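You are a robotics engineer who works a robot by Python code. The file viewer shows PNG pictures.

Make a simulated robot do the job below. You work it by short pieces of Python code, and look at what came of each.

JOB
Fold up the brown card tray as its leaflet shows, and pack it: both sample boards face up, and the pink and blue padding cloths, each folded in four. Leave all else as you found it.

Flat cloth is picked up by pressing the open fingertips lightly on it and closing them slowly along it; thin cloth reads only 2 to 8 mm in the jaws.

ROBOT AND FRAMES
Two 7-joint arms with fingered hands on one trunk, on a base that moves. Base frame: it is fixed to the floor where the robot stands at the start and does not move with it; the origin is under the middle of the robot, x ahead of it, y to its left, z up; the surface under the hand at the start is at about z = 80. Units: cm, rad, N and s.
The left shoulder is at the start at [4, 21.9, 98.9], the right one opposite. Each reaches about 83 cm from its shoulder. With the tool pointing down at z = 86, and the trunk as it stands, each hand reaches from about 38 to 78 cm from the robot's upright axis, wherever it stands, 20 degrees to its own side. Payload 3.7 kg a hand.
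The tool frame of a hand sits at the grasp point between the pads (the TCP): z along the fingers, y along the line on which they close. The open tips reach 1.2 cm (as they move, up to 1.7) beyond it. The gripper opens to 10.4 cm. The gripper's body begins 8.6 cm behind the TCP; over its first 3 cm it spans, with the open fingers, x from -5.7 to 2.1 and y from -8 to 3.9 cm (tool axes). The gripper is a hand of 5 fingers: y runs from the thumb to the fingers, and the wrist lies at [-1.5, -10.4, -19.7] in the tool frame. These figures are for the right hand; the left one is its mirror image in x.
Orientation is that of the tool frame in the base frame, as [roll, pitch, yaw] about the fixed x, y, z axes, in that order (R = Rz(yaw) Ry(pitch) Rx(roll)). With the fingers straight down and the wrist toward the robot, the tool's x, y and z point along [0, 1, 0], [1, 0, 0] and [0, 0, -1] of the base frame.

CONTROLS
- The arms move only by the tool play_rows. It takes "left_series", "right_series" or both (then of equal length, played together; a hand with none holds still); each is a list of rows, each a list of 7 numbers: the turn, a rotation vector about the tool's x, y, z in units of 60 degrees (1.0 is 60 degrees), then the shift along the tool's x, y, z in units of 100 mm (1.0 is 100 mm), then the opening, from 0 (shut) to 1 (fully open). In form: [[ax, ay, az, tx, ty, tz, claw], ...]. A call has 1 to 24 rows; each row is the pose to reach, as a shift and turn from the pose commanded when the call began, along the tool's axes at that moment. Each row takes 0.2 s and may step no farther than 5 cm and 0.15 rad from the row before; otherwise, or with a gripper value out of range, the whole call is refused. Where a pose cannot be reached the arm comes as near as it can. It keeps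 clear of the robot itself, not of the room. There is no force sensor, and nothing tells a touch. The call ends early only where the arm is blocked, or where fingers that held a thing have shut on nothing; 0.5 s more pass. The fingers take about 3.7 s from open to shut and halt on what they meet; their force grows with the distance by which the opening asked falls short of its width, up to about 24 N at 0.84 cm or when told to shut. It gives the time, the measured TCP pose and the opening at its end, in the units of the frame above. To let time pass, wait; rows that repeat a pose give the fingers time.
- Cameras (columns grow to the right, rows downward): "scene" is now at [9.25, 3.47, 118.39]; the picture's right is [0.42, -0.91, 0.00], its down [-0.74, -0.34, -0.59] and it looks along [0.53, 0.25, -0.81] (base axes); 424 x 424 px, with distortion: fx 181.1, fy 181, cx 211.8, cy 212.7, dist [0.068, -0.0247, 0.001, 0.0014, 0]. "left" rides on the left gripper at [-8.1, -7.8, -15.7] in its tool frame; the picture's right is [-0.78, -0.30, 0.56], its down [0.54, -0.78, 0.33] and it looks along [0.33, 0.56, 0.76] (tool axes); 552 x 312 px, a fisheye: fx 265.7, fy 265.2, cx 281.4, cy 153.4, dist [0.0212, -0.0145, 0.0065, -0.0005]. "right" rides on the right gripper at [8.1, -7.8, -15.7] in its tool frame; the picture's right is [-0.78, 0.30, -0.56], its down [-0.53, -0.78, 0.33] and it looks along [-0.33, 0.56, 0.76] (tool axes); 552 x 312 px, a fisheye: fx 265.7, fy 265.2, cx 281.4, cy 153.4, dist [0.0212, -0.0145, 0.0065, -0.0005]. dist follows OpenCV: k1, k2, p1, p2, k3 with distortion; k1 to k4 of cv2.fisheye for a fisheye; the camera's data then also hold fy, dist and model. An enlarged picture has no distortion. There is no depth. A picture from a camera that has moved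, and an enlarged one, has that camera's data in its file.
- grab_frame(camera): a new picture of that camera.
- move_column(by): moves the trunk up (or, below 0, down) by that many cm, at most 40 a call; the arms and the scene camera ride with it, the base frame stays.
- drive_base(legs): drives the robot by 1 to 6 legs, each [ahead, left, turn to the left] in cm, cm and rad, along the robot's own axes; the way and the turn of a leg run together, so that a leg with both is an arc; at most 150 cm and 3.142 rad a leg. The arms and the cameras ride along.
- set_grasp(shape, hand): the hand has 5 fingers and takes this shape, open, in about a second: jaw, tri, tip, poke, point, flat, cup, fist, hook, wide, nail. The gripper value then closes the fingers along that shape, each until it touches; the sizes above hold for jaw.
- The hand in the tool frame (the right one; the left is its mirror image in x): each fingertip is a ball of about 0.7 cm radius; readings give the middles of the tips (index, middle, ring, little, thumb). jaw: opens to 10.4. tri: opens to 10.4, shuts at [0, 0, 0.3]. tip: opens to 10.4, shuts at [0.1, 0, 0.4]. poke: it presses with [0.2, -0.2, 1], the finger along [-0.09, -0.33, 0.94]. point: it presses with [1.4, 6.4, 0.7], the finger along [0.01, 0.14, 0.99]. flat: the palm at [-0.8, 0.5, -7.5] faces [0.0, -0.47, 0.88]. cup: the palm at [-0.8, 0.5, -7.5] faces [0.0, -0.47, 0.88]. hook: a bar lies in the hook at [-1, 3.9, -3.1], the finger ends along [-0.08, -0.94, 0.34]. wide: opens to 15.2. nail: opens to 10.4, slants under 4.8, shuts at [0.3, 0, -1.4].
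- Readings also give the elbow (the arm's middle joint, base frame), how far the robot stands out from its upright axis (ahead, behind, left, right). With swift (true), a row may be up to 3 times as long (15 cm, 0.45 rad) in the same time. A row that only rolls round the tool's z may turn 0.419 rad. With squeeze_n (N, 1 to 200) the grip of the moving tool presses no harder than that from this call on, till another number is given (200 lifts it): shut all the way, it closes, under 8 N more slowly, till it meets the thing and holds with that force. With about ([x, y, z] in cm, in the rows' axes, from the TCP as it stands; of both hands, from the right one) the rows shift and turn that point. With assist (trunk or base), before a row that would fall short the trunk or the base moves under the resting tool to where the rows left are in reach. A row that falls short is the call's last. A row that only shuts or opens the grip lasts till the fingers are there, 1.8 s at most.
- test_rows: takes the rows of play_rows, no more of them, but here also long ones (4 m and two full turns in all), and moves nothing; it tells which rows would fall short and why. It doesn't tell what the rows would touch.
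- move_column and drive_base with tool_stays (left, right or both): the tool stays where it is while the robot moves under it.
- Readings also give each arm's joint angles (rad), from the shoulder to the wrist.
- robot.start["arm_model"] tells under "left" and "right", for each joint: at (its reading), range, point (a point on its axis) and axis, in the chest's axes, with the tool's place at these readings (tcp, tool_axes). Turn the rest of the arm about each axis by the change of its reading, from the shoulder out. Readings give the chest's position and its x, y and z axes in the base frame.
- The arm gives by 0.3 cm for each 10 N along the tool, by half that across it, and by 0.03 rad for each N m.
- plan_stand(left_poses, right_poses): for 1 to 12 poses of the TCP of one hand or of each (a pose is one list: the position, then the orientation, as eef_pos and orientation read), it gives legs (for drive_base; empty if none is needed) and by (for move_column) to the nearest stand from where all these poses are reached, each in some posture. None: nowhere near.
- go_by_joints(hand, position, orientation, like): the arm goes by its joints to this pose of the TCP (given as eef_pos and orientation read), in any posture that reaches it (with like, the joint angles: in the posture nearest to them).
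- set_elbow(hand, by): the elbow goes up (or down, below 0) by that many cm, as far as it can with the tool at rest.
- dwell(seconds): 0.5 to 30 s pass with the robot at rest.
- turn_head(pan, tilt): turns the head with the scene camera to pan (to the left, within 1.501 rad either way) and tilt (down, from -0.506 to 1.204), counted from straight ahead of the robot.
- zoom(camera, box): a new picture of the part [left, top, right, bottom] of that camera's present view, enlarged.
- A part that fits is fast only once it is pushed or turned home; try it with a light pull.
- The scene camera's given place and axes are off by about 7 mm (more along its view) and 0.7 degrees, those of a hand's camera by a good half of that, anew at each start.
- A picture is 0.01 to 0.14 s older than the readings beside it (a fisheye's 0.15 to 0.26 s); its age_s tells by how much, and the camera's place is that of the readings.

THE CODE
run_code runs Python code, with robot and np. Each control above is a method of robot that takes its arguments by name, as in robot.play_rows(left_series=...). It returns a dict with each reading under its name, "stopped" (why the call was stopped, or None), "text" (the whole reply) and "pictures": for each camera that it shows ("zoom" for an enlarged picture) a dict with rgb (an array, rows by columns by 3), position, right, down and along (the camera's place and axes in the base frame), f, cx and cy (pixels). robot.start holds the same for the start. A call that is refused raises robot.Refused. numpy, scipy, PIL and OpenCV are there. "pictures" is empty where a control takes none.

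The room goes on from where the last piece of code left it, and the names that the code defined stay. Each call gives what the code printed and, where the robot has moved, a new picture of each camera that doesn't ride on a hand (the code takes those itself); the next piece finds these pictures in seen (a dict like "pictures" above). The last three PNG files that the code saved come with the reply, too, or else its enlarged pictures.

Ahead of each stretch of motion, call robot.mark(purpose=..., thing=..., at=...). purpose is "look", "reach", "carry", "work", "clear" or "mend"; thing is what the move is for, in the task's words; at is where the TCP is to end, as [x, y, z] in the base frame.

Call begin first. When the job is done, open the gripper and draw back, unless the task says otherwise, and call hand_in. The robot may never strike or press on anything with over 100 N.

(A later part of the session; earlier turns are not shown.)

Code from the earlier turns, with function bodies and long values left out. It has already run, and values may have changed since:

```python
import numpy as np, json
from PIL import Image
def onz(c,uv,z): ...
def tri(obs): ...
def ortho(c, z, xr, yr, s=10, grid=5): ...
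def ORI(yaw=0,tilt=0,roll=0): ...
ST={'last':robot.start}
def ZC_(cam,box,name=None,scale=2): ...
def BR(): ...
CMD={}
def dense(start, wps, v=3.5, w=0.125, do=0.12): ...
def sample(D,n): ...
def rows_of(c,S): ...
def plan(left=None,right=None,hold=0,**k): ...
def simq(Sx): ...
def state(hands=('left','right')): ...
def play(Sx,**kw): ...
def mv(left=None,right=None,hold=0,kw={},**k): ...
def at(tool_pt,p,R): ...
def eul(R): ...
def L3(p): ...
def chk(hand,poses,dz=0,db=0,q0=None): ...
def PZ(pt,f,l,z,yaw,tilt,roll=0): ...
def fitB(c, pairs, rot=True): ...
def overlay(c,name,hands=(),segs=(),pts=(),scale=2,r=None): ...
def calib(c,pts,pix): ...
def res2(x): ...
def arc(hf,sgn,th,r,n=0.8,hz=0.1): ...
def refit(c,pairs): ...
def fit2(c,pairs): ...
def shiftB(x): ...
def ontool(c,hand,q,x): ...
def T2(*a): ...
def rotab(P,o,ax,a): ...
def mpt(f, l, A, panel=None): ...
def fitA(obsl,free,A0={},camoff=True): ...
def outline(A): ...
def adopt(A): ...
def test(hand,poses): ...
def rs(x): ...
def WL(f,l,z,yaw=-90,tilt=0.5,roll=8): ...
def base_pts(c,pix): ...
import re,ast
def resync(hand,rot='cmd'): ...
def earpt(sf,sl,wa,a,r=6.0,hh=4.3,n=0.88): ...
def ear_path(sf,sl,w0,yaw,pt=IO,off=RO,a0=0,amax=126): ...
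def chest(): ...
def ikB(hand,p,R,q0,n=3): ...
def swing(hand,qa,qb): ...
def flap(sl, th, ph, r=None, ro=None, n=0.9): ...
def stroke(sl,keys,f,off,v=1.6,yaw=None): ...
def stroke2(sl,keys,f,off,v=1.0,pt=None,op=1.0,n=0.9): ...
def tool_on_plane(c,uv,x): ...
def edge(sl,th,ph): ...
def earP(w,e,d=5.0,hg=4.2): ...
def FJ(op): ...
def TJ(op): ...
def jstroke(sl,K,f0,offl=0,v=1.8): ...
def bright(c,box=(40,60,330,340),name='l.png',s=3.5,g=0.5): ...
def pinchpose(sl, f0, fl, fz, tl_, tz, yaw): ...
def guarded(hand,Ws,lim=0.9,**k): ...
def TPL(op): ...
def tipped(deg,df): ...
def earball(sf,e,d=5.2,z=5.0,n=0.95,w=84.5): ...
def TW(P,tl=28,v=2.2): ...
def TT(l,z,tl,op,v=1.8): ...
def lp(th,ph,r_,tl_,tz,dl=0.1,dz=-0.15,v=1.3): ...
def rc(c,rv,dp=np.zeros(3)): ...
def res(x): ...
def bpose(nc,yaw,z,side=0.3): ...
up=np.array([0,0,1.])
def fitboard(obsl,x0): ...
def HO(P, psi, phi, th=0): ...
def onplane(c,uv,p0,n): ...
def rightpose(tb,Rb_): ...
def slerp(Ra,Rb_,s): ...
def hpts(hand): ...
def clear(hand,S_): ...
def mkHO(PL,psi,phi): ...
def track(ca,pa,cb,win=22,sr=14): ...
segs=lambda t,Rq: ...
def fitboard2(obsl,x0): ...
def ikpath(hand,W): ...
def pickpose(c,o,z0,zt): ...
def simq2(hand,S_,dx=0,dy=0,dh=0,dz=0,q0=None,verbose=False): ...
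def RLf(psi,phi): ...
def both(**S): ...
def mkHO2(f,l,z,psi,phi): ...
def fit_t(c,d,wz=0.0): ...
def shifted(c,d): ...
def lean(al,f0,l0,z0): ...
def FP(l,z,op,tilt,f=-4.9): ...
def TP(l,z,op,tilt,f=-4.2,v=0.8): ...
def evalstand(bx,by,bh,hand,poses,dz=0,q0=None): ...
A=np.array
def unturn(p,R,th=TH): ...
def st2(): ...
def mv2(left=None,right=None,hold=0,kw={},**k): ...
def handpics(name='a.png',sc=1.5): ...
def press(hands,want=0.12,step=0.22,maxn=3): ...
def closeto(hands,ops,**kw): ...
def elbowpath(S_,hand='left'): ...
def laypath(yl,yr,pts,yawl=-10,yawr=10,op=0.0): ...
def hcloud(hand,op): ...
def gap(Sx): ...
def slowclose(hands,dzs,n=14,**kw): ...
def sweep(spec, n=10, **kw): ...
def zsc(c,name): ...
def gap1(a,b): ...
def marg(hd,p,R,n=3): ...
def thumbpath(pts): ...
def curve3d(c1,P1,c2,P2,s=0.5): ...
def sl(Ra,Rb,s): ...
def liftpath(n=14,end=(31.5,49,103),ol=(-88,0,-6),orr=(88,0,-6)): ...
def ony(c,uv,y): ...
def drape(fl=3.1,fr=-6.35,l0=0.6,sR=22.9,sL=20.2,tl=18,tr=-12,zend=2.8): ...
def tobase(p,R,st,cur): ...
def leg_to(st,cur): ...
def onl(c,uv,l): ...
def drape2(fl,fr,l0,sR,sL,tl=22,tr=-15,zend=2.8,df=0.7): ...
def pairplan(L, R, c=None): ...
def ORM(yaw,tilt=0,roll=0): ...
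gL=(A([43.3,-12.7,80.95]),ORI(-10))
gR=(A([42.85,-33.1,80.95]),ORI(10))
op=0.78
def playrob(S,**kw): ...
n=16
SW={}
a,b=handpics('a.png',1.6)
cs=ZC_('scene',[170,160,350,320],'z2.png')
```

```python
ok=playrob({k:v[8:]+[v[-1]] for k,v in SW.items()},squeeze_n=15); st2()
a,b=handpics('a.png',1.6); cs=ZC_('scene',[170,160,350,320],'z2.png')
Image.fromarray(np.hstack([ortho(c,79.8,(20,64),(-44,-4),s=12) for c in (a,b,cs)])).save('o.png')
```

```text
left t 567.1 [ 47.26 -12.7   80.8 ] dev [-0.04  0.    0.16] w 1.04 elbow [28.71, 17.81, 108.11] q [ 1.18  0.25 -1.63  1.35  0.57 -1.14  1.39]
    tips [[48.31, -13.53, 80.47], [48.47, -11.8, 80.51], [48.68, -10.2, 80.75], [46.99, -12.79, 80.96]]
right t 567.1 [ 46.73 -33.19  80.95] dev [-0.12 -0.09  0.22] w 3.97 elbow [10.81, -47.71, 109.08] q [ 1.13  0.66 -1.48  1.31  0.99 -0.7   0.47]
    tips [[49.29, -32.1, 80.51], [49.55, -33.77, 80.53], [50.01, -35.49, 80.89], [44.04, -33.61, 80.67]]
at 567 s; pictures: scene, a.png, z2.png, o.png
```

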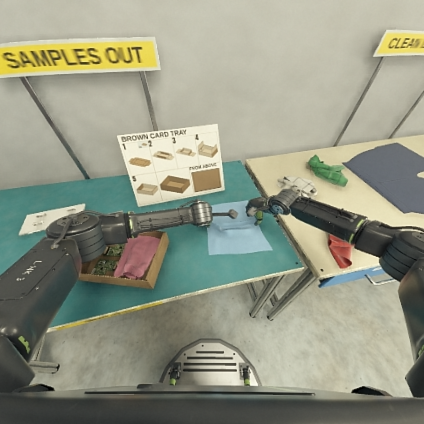

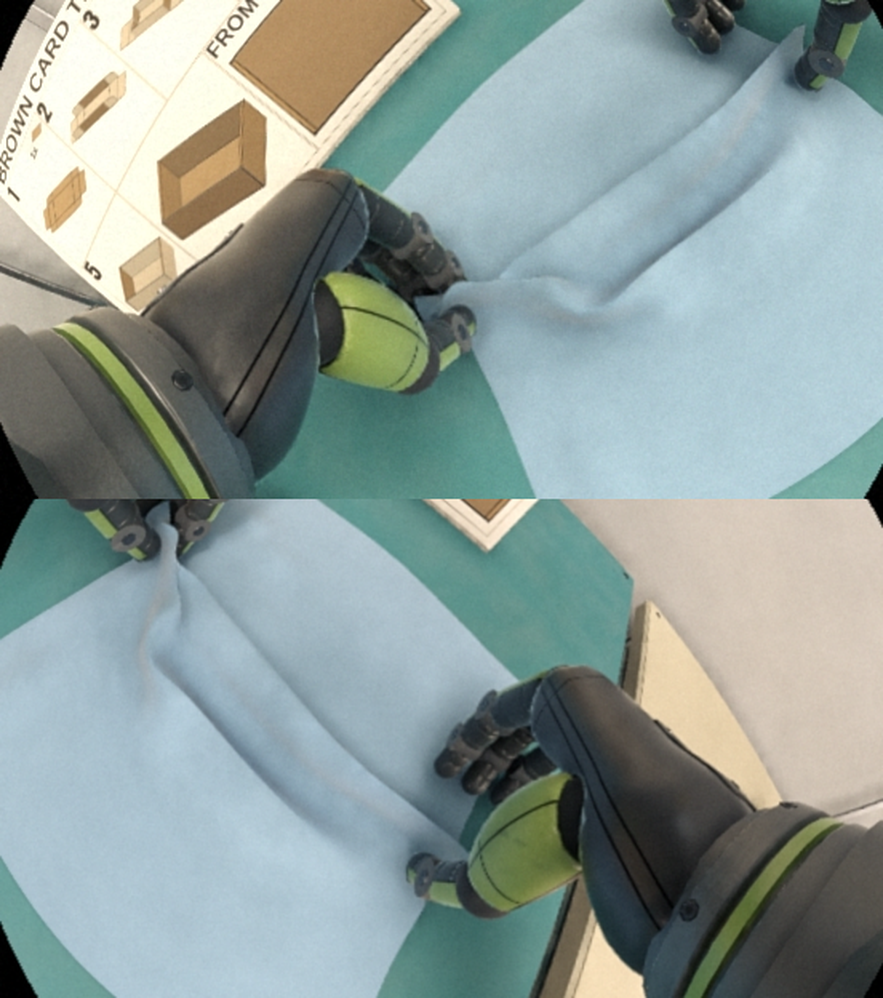

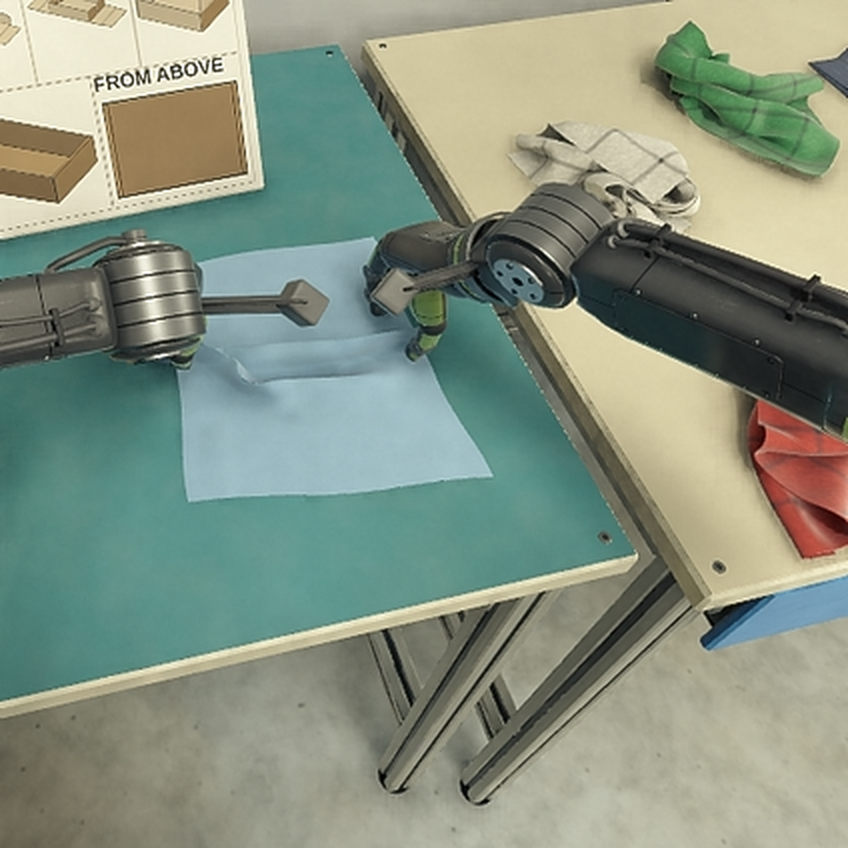

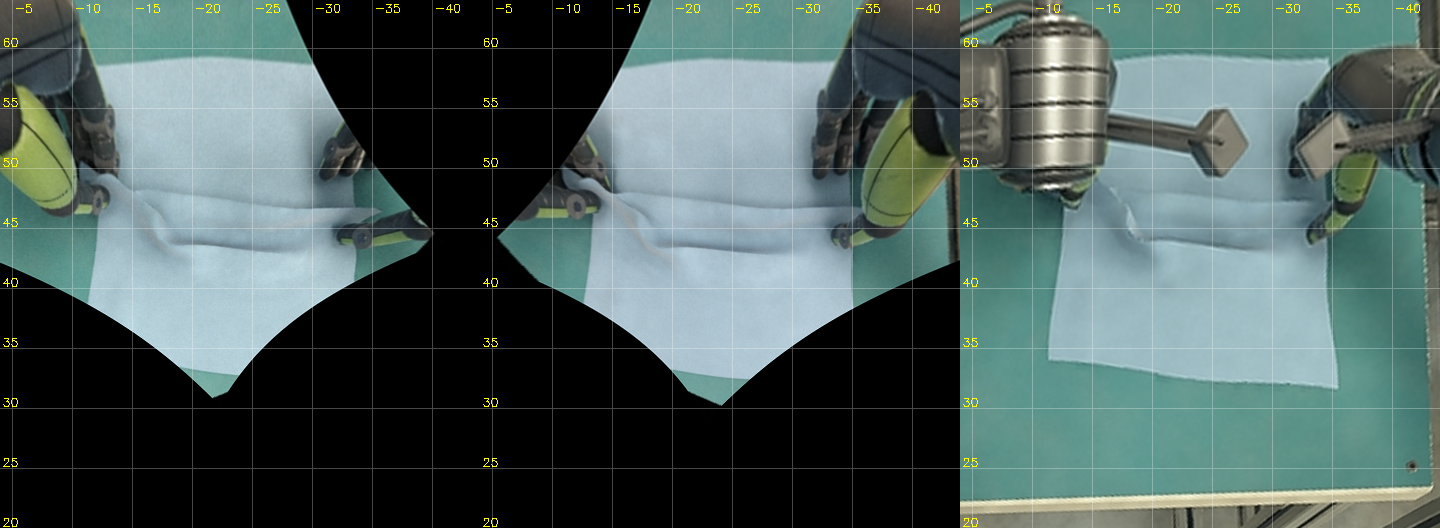

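```python
p,R,_=CMD['right']; o=0.38; n=8
S=[(p+up*0.1,R,o)]+[(p+up*0.13+A([1,0,0])*5.2*o*0.8*s,R,o*(1-s)) for s in np.linspace(1/n,1,n)]; S+=[S[-1]]
robot.mark(purpose='work',thing='blue padding cloth: gather its middle line',at=[float(x) for x in S[-1][0]])
ok=playrob({'right':S},squeeze_n=15); st2()
a,b=handpics('a.png',1.6); cs=ZC_('scene',[170,160,350,320],'z2.png')
Image.fromarray(np.hstack([ortho(c,79.8,(20,64),(-44,-4),s=12) for c in (a,b,cs)])).save('o.png')
```

```text
left t 569.9 [ 47.28 -12.75  80.83] dev [-0.02 -0.05  0.19] w 0.78 elbow [28.71, 17.81, 108.11] q [ 1.18  0.26 -1.63  1.35  0.57 -1.14  1.39]
    tips [[48.26, -13.49, 80.47], [48.49, -11.85, 80.54], [48.46, -10.2, 80.72], [47.0, -12.95, 80.82]]
right t 569.9 [ 48.35 -33.22  80.93] dev [-0.08 -0.12  0.07] w 0.72 elbow [11.91, -46.71, 109.0] q [ 1.14  0.62 -1.48  1.23  1.03 -0.69  0.42]
    tips [[49.35, -32.39, 80.51], [49.37, -34.2, 80.74], [49.52, -35.93, 80.83], [48.28, -33.03, 81.06]]
at 570 s; pictures: scene, a.png, z2.png, o.png
```

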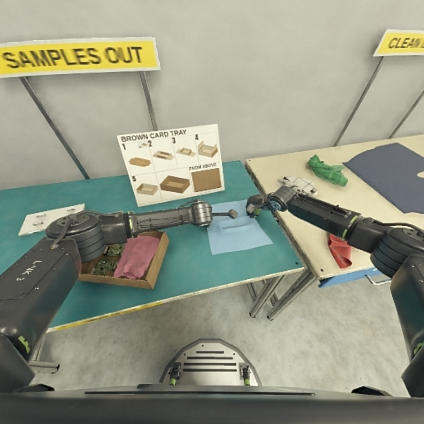

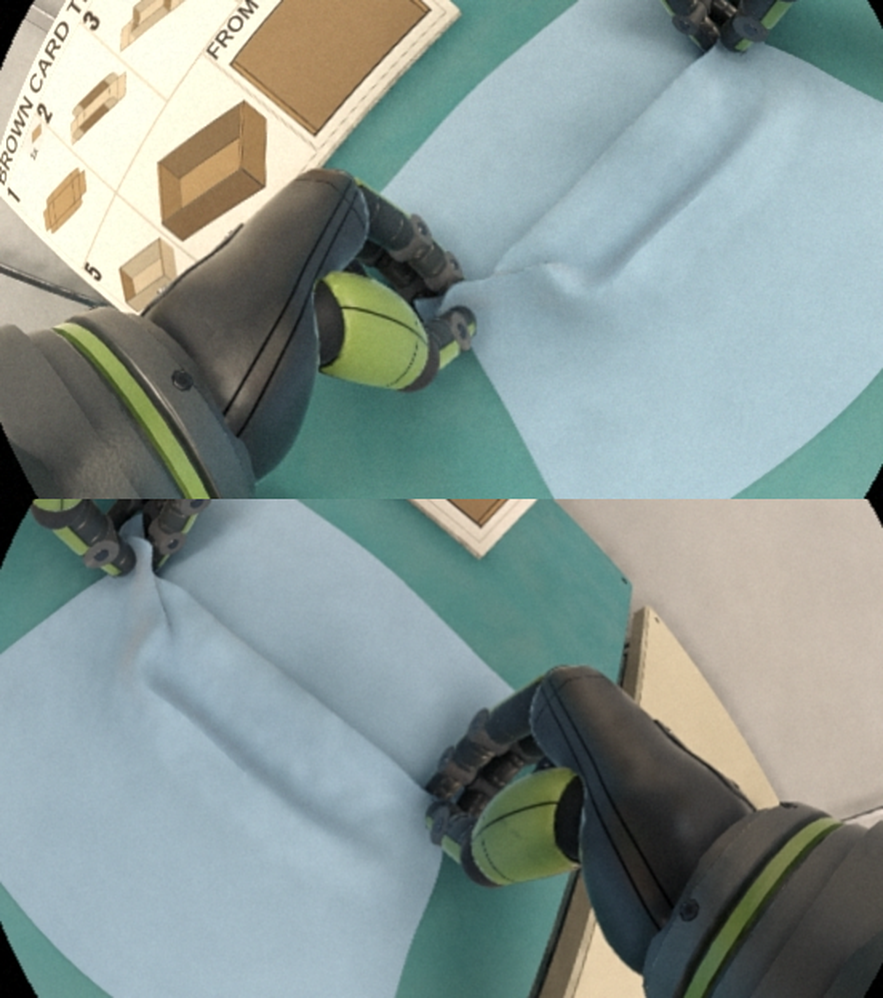

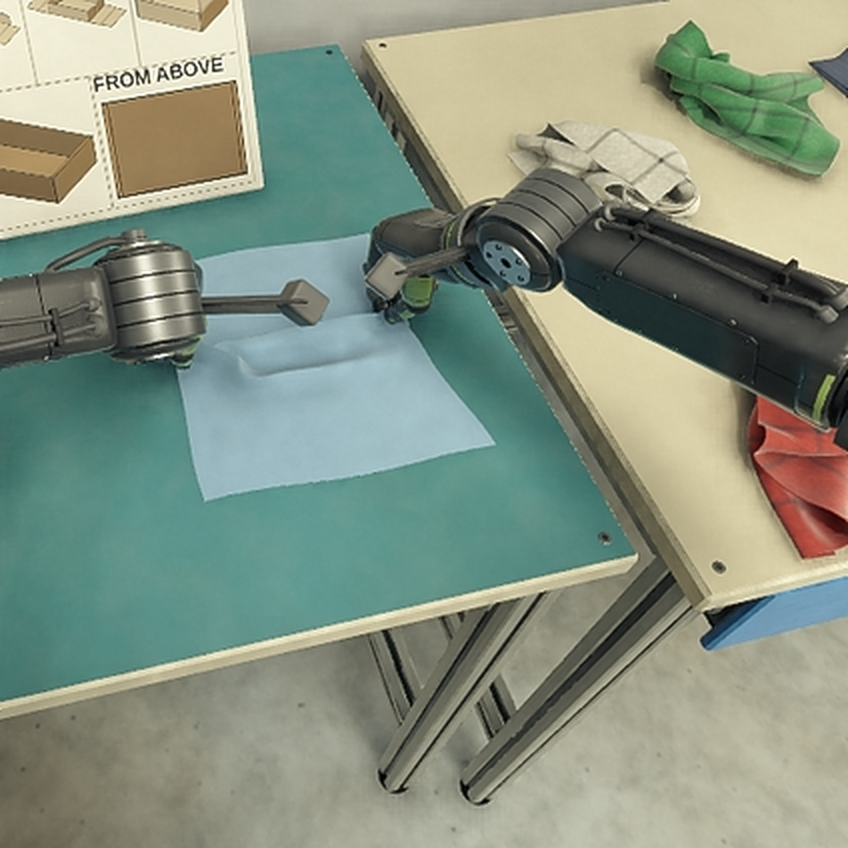

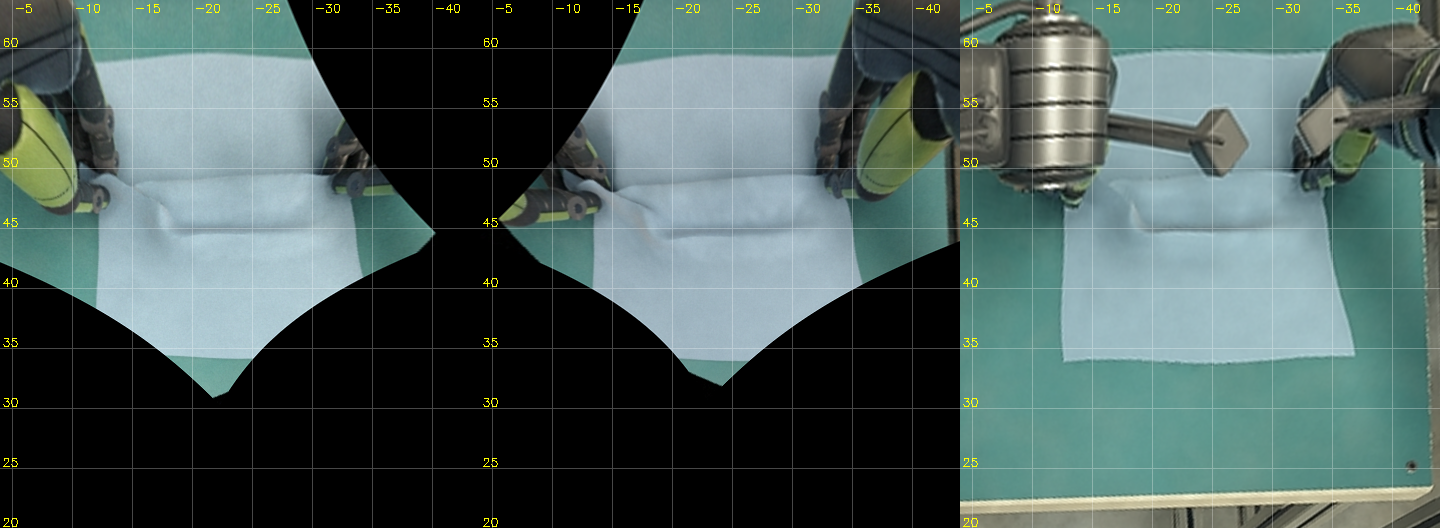

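```python
YAW={'left':-10,'right':10}; FP={hd:CMD[hd][0]+CMD[hd][1]@FJ(0) for hd in YAW}; FP['left']=FP['left']+up*0.08; print(FP)
def fpose(hd,op,tilt,dz=0,dx=0):
    R=ORI(YAW[hd],tilt); return (at(FJ(op),FP[hd]+A([dx,0,dz]),R),R,op)
S={hd:[fpose(hd,o*k,t) for k,t in zip(np.linspace(0.12,1,8),[-5,-10,-13,-13,-13,-13,-12,-10])] for hd,o in (('left',0.43),('right',0.5))}
for hd in S: S[hd]+=[S[hd][-1]]
print(gap(S))
robot.mark(purpose='mend',thing='blue padding cloth: even out the two flaps',at=[float(x) for x in S['left'][-1][0]])
ok=playrob(S); st2()
a,b=handpics('a.png',1.6); cs=ZC_('scene',[170,160,350,320],'z2.png')
Image.fromarray(np.hstack([ortho(c,79.8,(20,64),(-44,-4),s=12) for c in (a,b,cs)])).save('o.png')
```

```text
{'left': array([ 47.98, -12.82,  80.34]), 'right': array([ 49.12, -32.98,  80.48])}
[1.6, 1.2, 1.0, 1.1, 1.2, 1.3, 1.5, 1.8, 1.8]
left t 572.2 [ 45.25 -12.3   81.41] dev [0.05 0.03 0.19] w 4.84 elbow [29.1, 17.61, 109.1] q [ 1.21  0.25 -1.6   1.32  0.79 -1.19  1.26]
    tips [[48.32, -13.42, 80.46], [48.59, -11.99, 80.5], [48.67, -10.12, 80.9], [42.28, -11.77, 81.56]]
right t 572.2 [ 45.97 -33.59  81.59] dev [-0.01 -0.06  0.16] w 5.48 elbow [12.71, -46.5, 110.2] q [ 1.19  0.6  -1.49  1.22  1.16 -0.88  0.34]
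    tips [[49.58, -32.36, 80.53], [49.33, -34.1, 80.61], [49.71, -35.77, 81.08], [42.7, -34.19, 81.87]]
at 572 s; pictures: scene, a.png, z2.png, o.png
```

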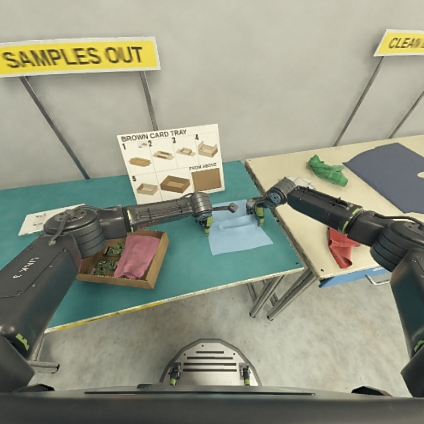

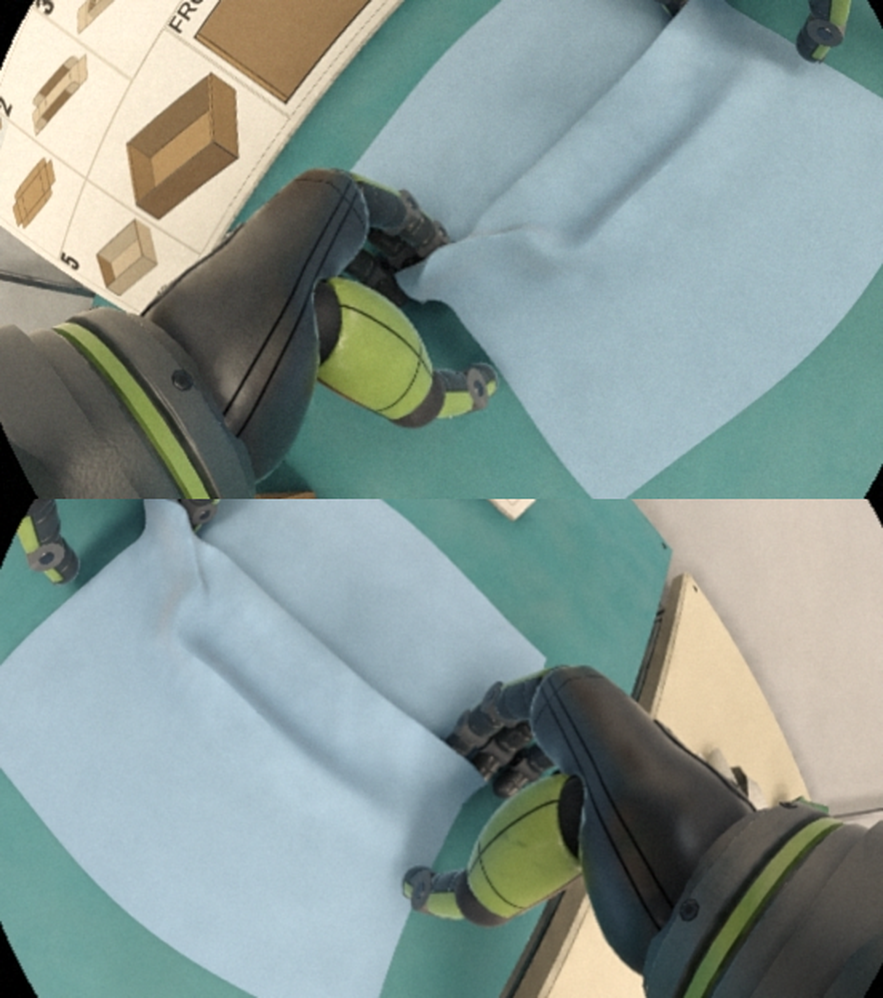

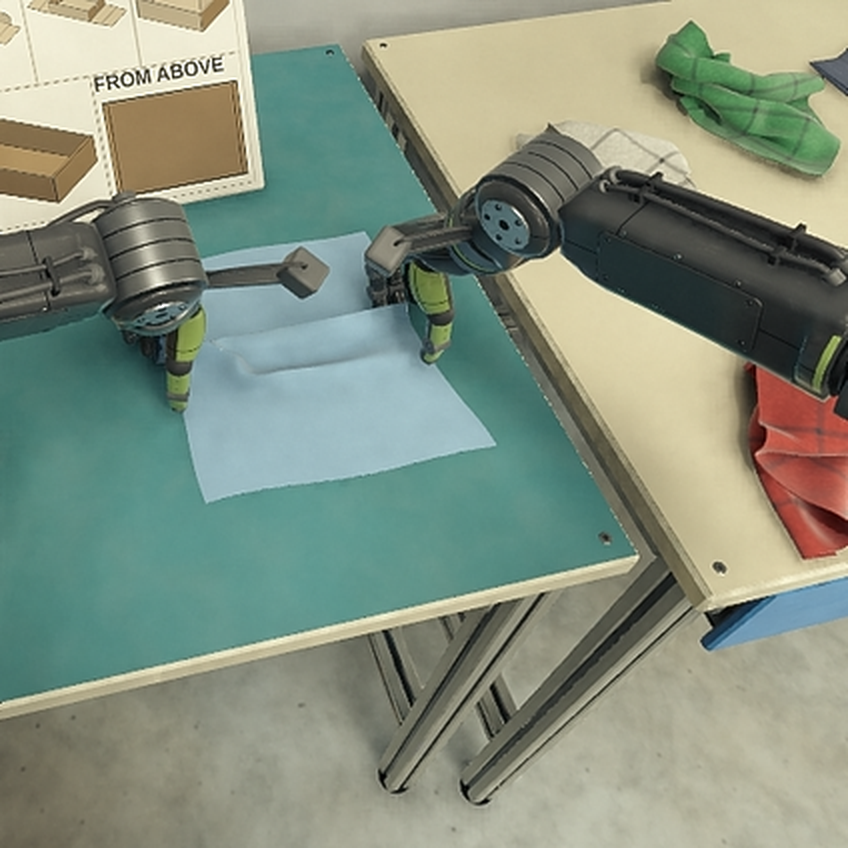

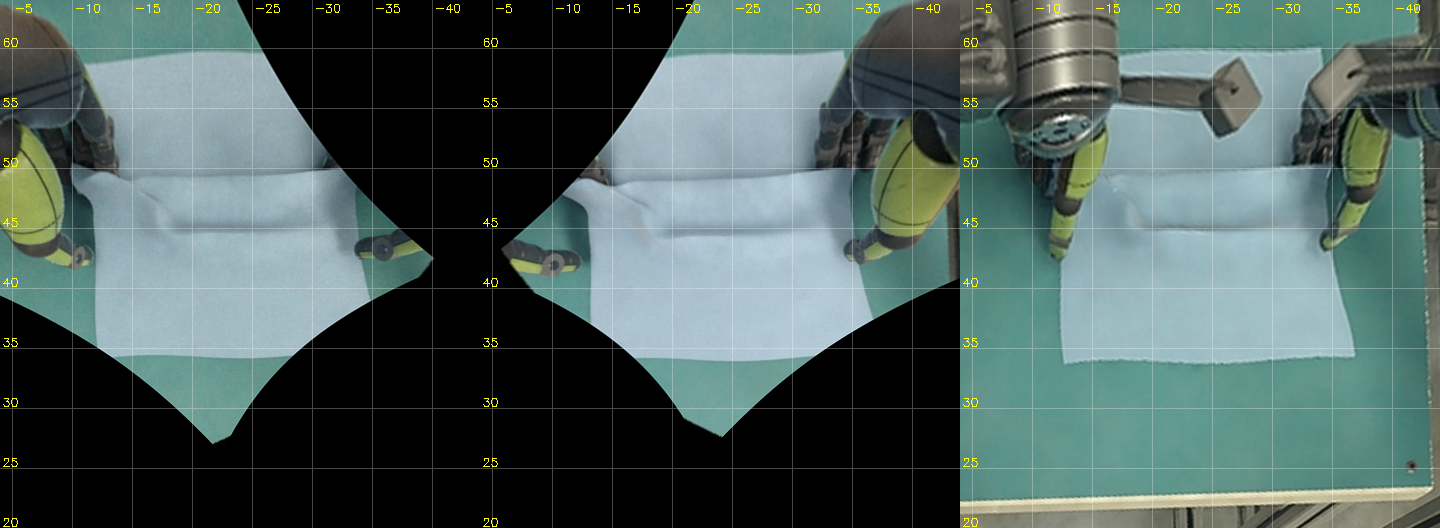

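```python
ROLL={'left':-6,'right':4}; YAW={'left':-4,'right':7}
FP['left']=FP['left']+A([0,-0.7,0.05]); FP['right']=FP['right']+A([0,0.2,0.03])
def fpose(hd,op,tilt,dz=0,dx=0):
    R=ORI(YAW[hd],tilt,ROLL[hd]); return (at(FJ(op),FP[hd]+A([dx,0,dz]),R),R,op)
OP={'left':0.30,'right':0.33}
W={hd:[fpose(hd,OP[hd]+0.03,-9,0.35)+(0.6,),fpose(hd,OP[hd],4,0.1)+(0.6,),fpose(hd,OP[hd],4,0.08)+(0.6,)] for hd in YAW}
S=pairplan(W['left'][:2],W['right'][:2]); S={k:v+[W[k][2][:3]] for k,v in S.items()}; print(gap(S),gap({hd:[fpose(hd,0,4)] for hd in YAW}))
if min(gap(S))>0.8:
    robot.mark(purpose='mend',thing='blue padding cloth: even out the two flaps',at=[float(x) for x in S['left'][-1][0]])
    ok=playrob(S); st2()
    za=ZC_('left',[230,120,370,280],'z3.png'); zb=ZC_('right',[200,120,340,280],'z1.png')
```

```text
[1.9, 2.1, 2.3, 2.7, 3.1, 3.1] [2.8]
left t 574.1 [ 45.85 -13.29  80.95] dev [0.14 0.03 0.26] w 3.04 elbow [28.27, 19.09, 107.11] q [ 1.14  0.29 -1.64  1.46  0.43 -1.17  1.63]
    tips [[48.11, -14.11, 80.72], [48.23, -12.45, 80.58], [48.3, -10.74, 80.82], [43.74, -13.2, 80.68]]
right t 574.1 [ 46.65 -33.14  80.97] dev [-0.05 -0.04  0.17] w 3.16 elbow [9.5, -48.59, 108.59] q [ 1.1   0.71 -1.47  1.36  0.94 -0.62  0.58]
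    tips [[48.68, -32.36, 80.89], [48.92, -34.0, 80.8], [48.82, -35.73, 80.79], [44.78, -33.31, 80.77]]
at 574 s; pictures: scene, z3.png, z1.png
```

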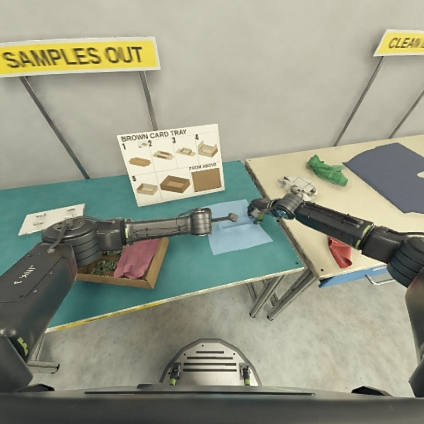

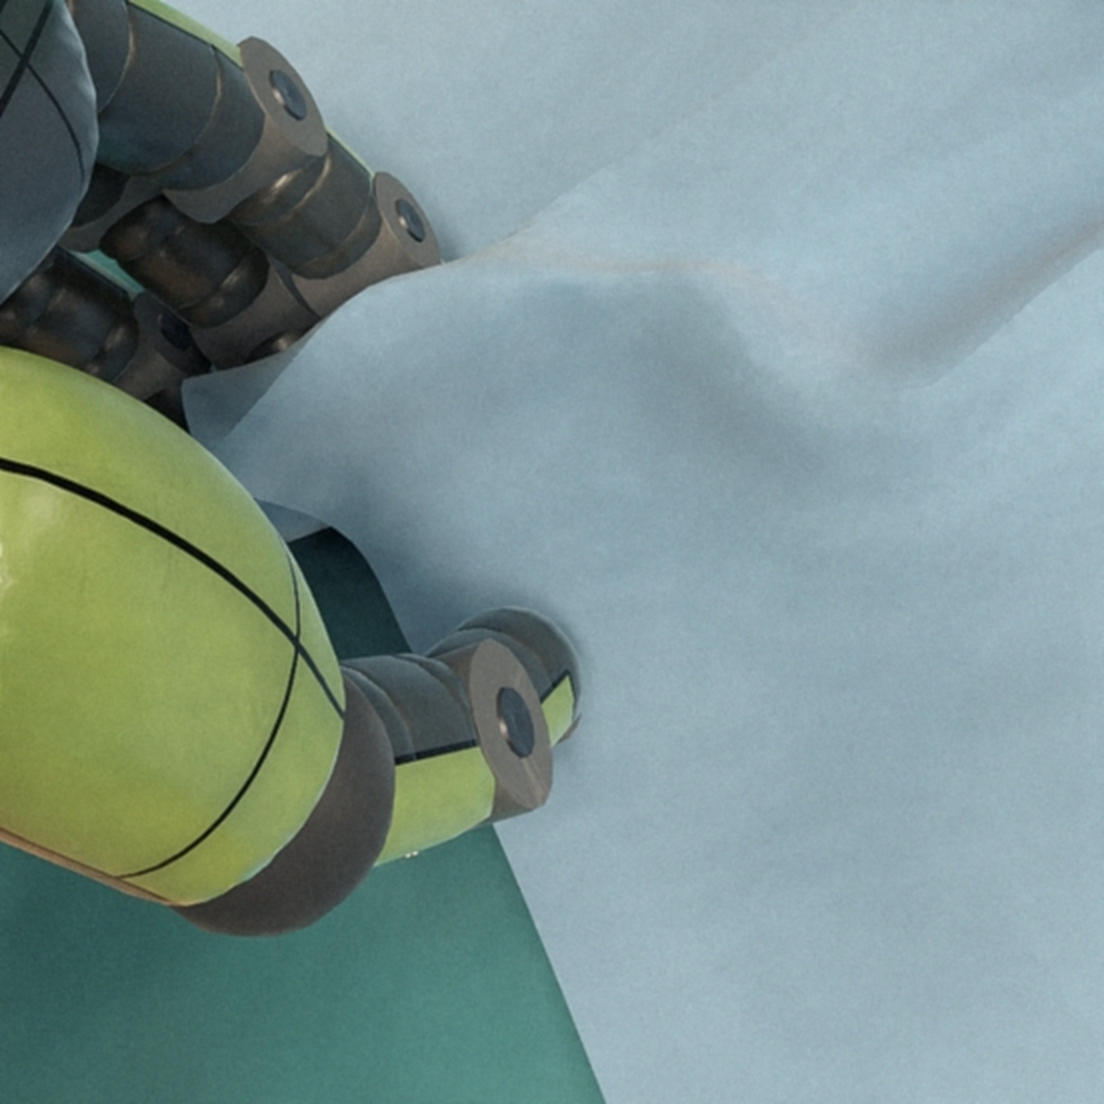

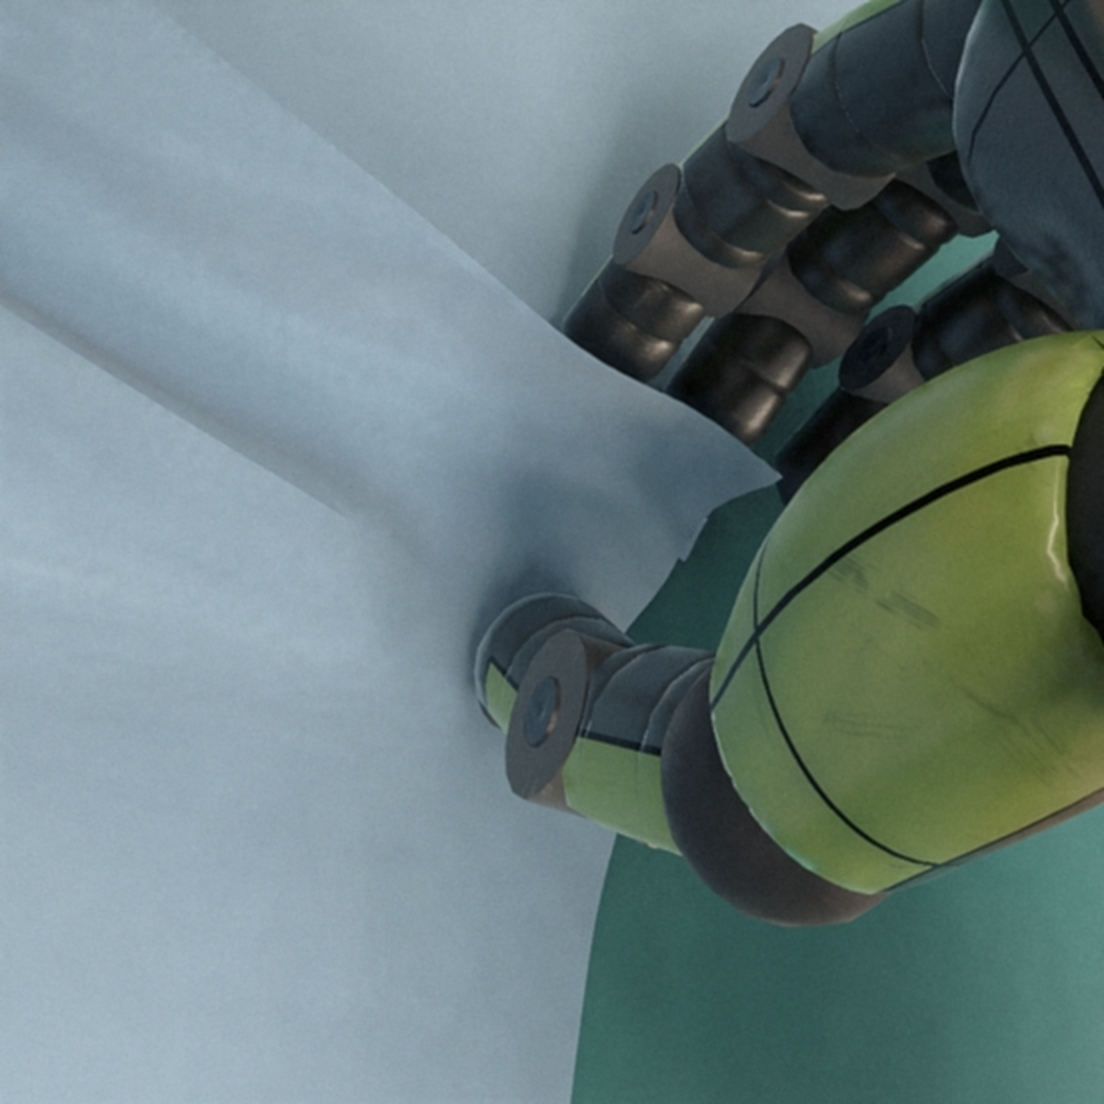

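```python
n=7; DZ={'left':0.2,'right':0.13}
S={hd:[fpose(hd,OP[hd]*(1-s),4,0.08+(DZ[hd]-0.08)*min(1,3*s)) for s in np.linspace(1/n,1,n)] for hd in YAW}
for hd in S: S[hd]+=[S[hd][-1]]*2
robot.mark(purpose='work',thing='blue padding cloth: gather its middle line',at=[float(x) for x in S['left'][-1][0]])
ok=playrob(S,squeeze_n=15); st2()
a,b=handpics('a.png',1.6); cs=ZC_('scene',[170,160,350,320],'z2.png')
Image.fromarray(np.hstack([ortho(c,79.8,(20,64),(-44,-4),s=12) for c in (a,b,cs)])).save('o.png')
```

```text
left t 576.5 [ 47.33 -13.46  80.89] dev [ 0.07 -0.03 -0.03] w 0.84 elbow [28.4, 18.59, 107.21] q [ 1.15  0.27 -1.63  1.4   0.45 -1.14  1.59]
    tips [[48.45, -14.04, 80.56], [48.51, -12.42, 80.55], [48.24, -10.84, 80.64], [46.89, -13.51, 80.85]]
right t 576.5 [ 48.37 -32.97  80.94] dev [-0.03 -0.08 -0.03] w 0.7 elbow [10.81, -47.6, 108.6] q [ 1.11  0.66 -1.47  1.28  0.98 -0.61  0.52]
    tips [[49.46, -32.31, 80.65], [49.43, -33.95, 80.65], [49.29, -35.69, 80.82], [48.07, -32.92, 80.96]]
at 577 s; pictures: scene, a.png, z2.png, o.png
```

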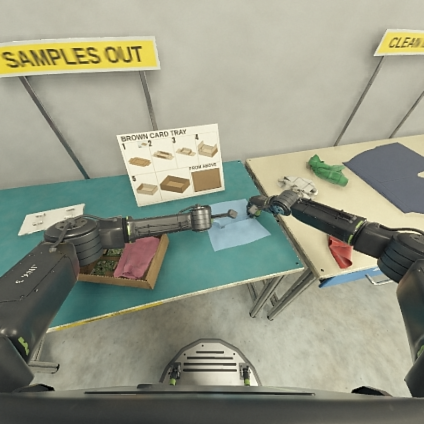

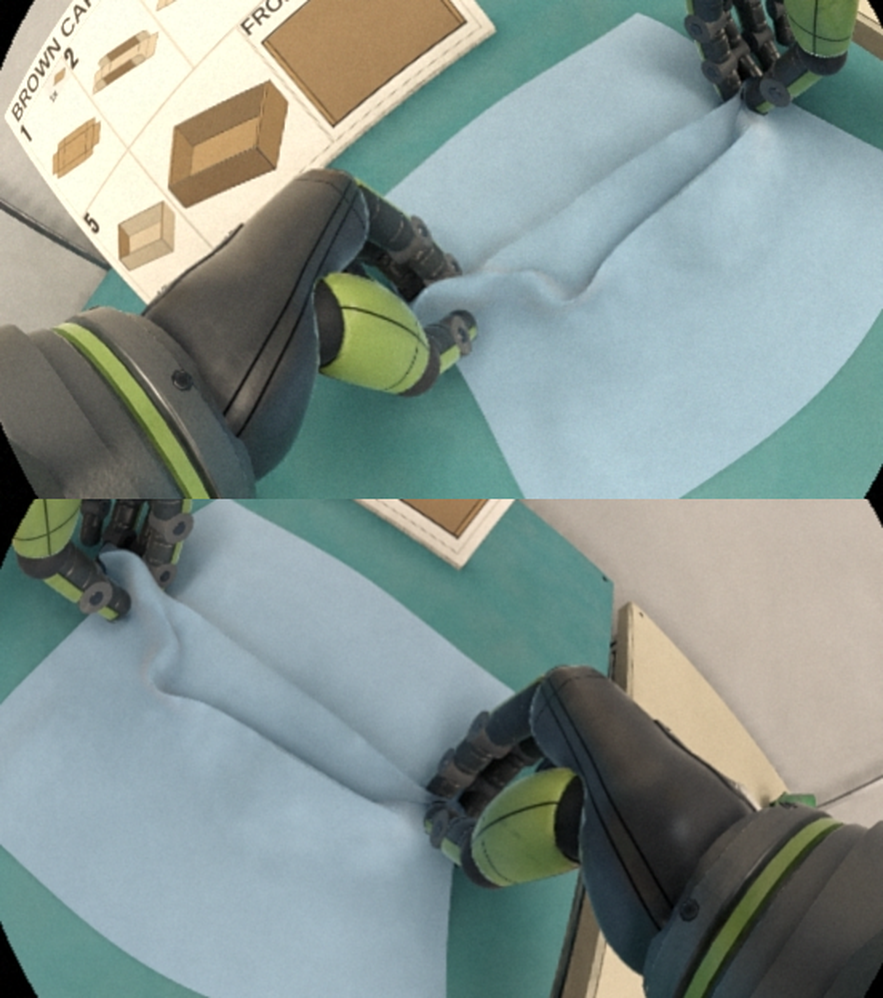

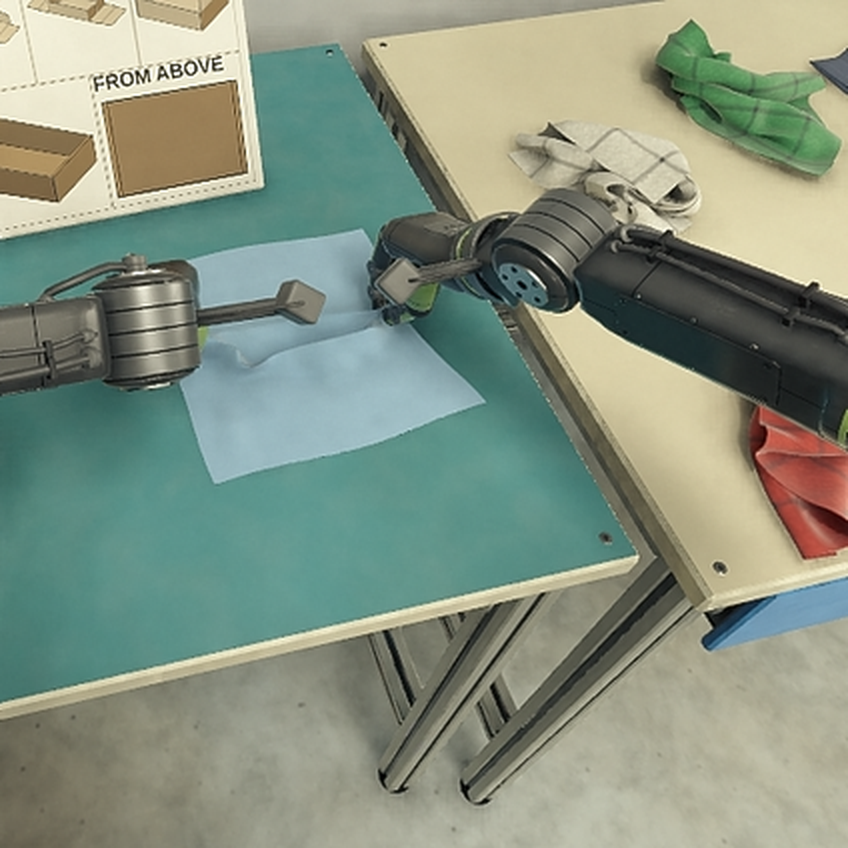

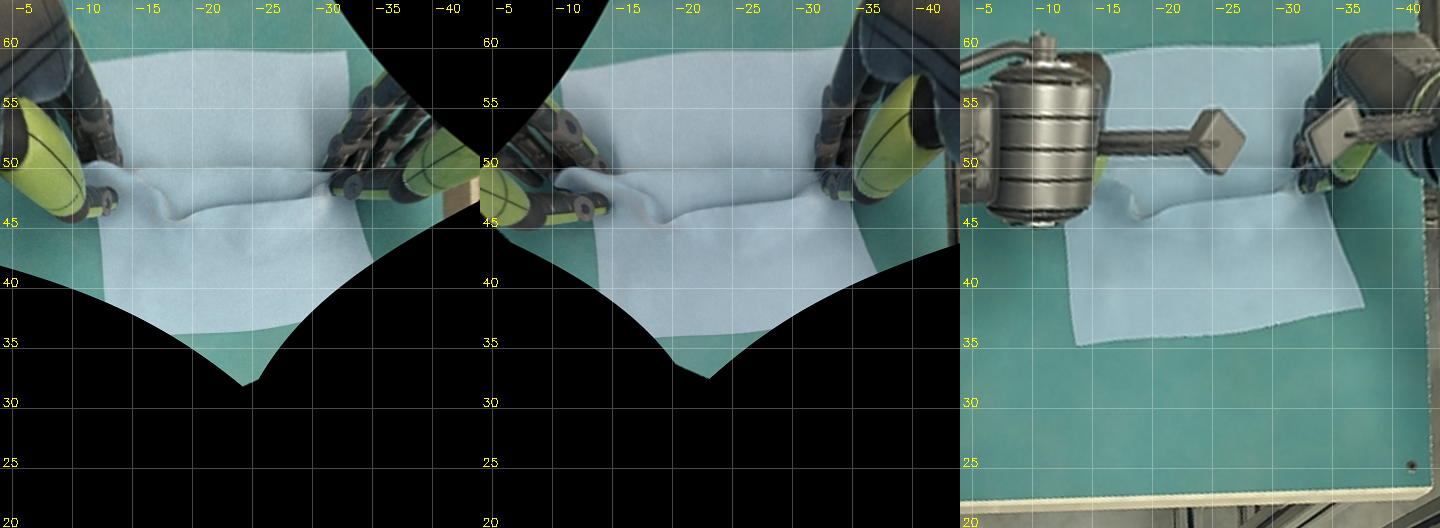

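```python
pl,Rl,_=CMD['left']; pr,Rr,_=CMD['right']
L=[(pl+A([0.1,0.1,1.5]),Rl,0,0.8),(A([47.8,-12.5,87]),ORI(-6,2,-5),0,1.6),(A([49.5,-8.2,93.3]),ORI(-7,0,-4),0,1.8)]
Rw=[(pr+A([-0.1,-0.1,1.5]),Rr,0,0.8),(A([47.9,-32.6,87]),ORI(7,2,4),0,1.6),(A([49.3,-28.5,93.3]),ORI(7,0,4),0,1.8)]
Sx=pairplan(L,Rw); print(gap(Sx)); simq(Sx)
robot.mark(purpose='work',thing='blue padding cloth: first fold',at=[float(x) for x in L[-1][0]])
ok=play(Sx); st2()
a,b=handpics('a.png',1.6); cs=ZC_('scene',[170,160,300,290],'z2.png')
```

```text
[2.8, 2.9, 3.0, 3.2, 3.3, 3.3, 3.2, 3.2, 3.2, 3.2]
left 10 min margin 0.65 at 0 [ 1.28  0.45 -1.39  1.58  0.73 -1.32  1.25]
right 10 min margin 0.96 at 9 [ 1.26  0.6  -1.3   1.4   1.05 -1.01  0.54]
left t 580.4 [49.45 -8.15 93.27] dev [-0.05  0.05 -0.03] w 0.58 elbow [30.01, 23.89, 114.6] q [ 1.38  0.46 -1.53  1.58  0.79 -1.26  1.33]
    tips [[50.49, -8.95, 92.97], [50.58, -7.17, 92.89], [50.29, -5.59, 93.03], [49.01, -8.31, 93.15]]
right t 580.4 [ 49.28 -28.49  93.2 ] dev [-0.02  0.01 -0.1 ] w 0.41 elbow [13.49, -47.09, 114.21] q [ 1.34  0.62 -1.43  1.41  1.11 -0.95  0.58]
    tips [[50.23, -27.65, 92.8], [49.99, -29.36, 92.83], [50.03, -31.17, 93.02], [49.03, -28.33, 93.1]]
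at 582 s; pictures: scene, a.png, z2.png
```

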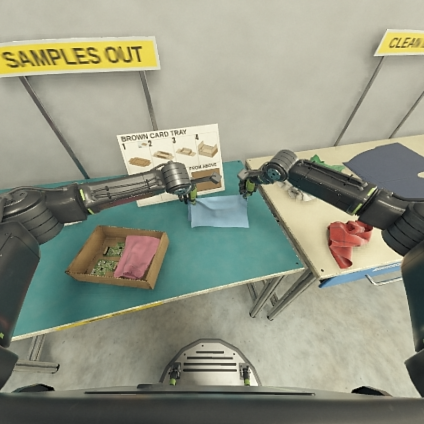

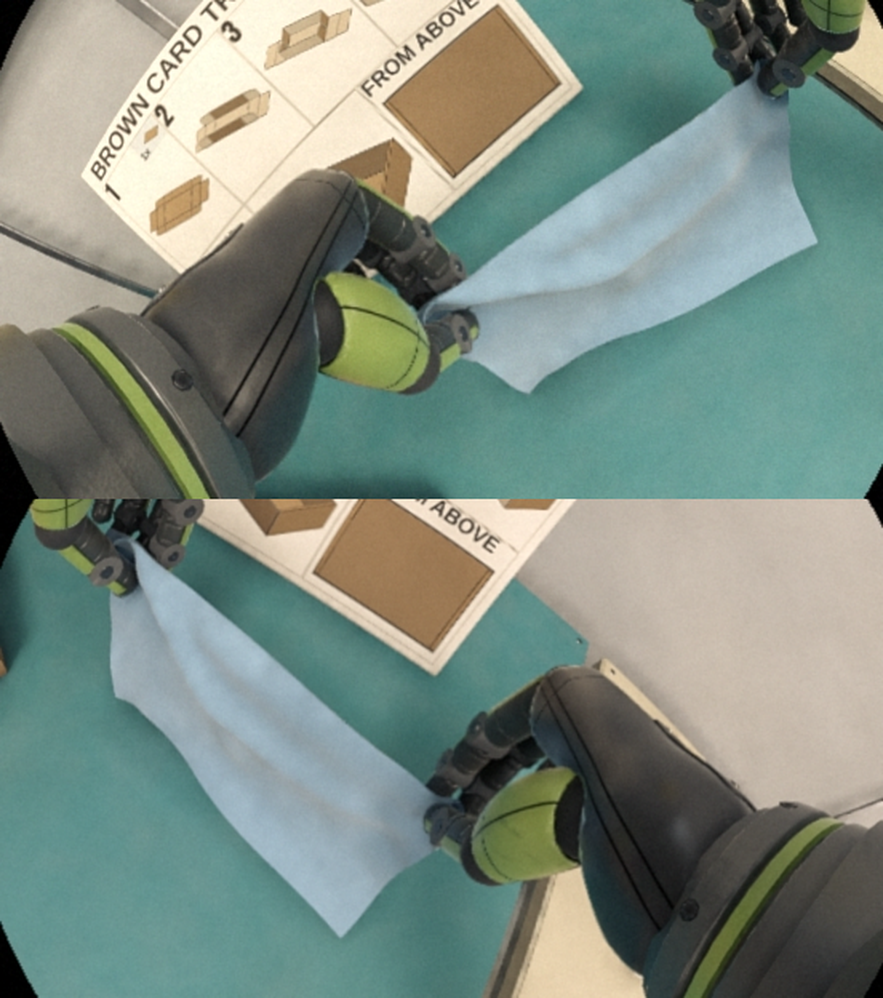

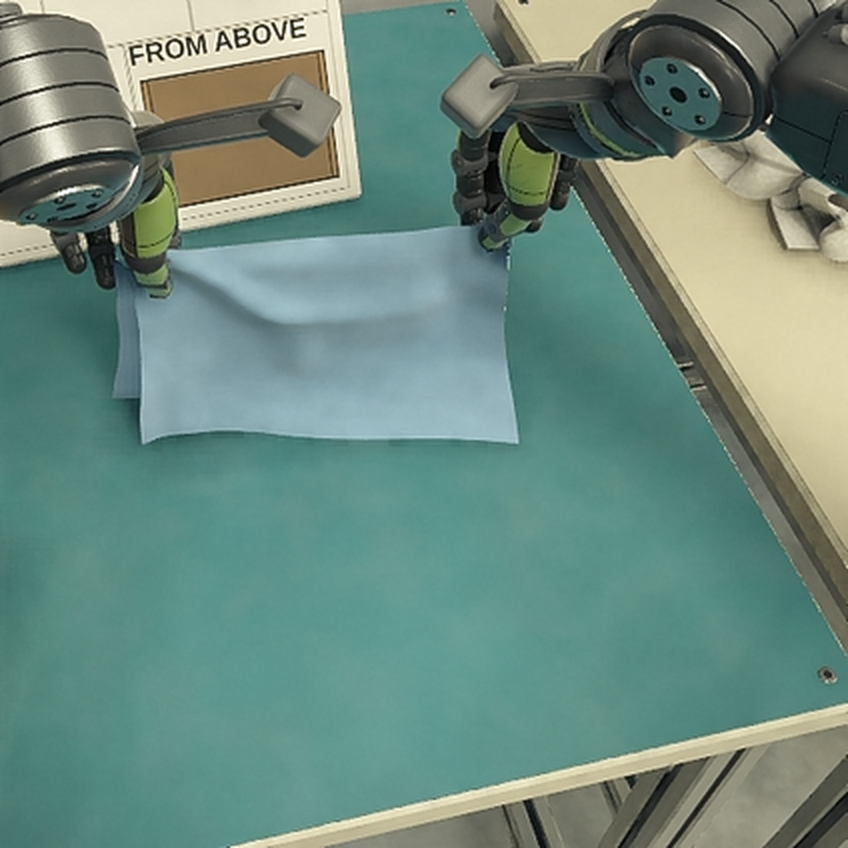

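```python
sz=zsc(cs,'z2.png')
print('near flap left',tri([(a,A((528,394))/1.6),(b,A((115,198))/1.6)]),tri([(a,A((528,394))/1.6),(cs,A((142,443))*sz)]))
print('near flap right',tri([(a,A((817,243))/1.6),(b,A((342,438))/1.6)]),tri([(b,A((342,438))/1.6),(cs,A((518,443))*sz)]))
print('near mid',[onz(cs,A((300,437))*sz,z).round(1).tolist() for z in (79.8,80.5,81.5)],[onz(a,A((680,315))/1.6,z).round(1).tolist() for z in (79.8,80.5,81.5)])
print('far flap left',[onz(cs,A((113,398))*sz,z).round(1).tolist() for z in (79.8,81,82,83,84)])
za=ZC_('left',[240,20,540,270],'z3.png'); zb=ZC_('right',[40,0,320,290],'z1.png')
```

```text
near flap left (array([49.13, -3.96, 74.11]), array([0.21, 0.21])) (array([47.53, -6.15, 80.77]), array([0.35, 0.35]))
near flap right (array([ 44.48, -32.53,  72.55]), array([0.01, 0.01])) (array([ 43.82, -30.49,  79.22]), array([0.26, 0.26]))
near mid [[46.6, -16.4, 79.8], [46.0, -16.3, 80.5], [45.3, -16.1, 81.5]] [[46.3, -17.7, 79.8], [46.2, -17.6, 80.5], [46.0, -17.5, 81.5]]
far flap left [[52.0, -5.0, 79.8], [51.0, -5.0, 81.0], [50.2, -5.0, 82.0], [49.4, -5.1, 83.0], [48.6, -5.1, 84.0]]
at 587 s; pictures: z3.png, z1.png
```

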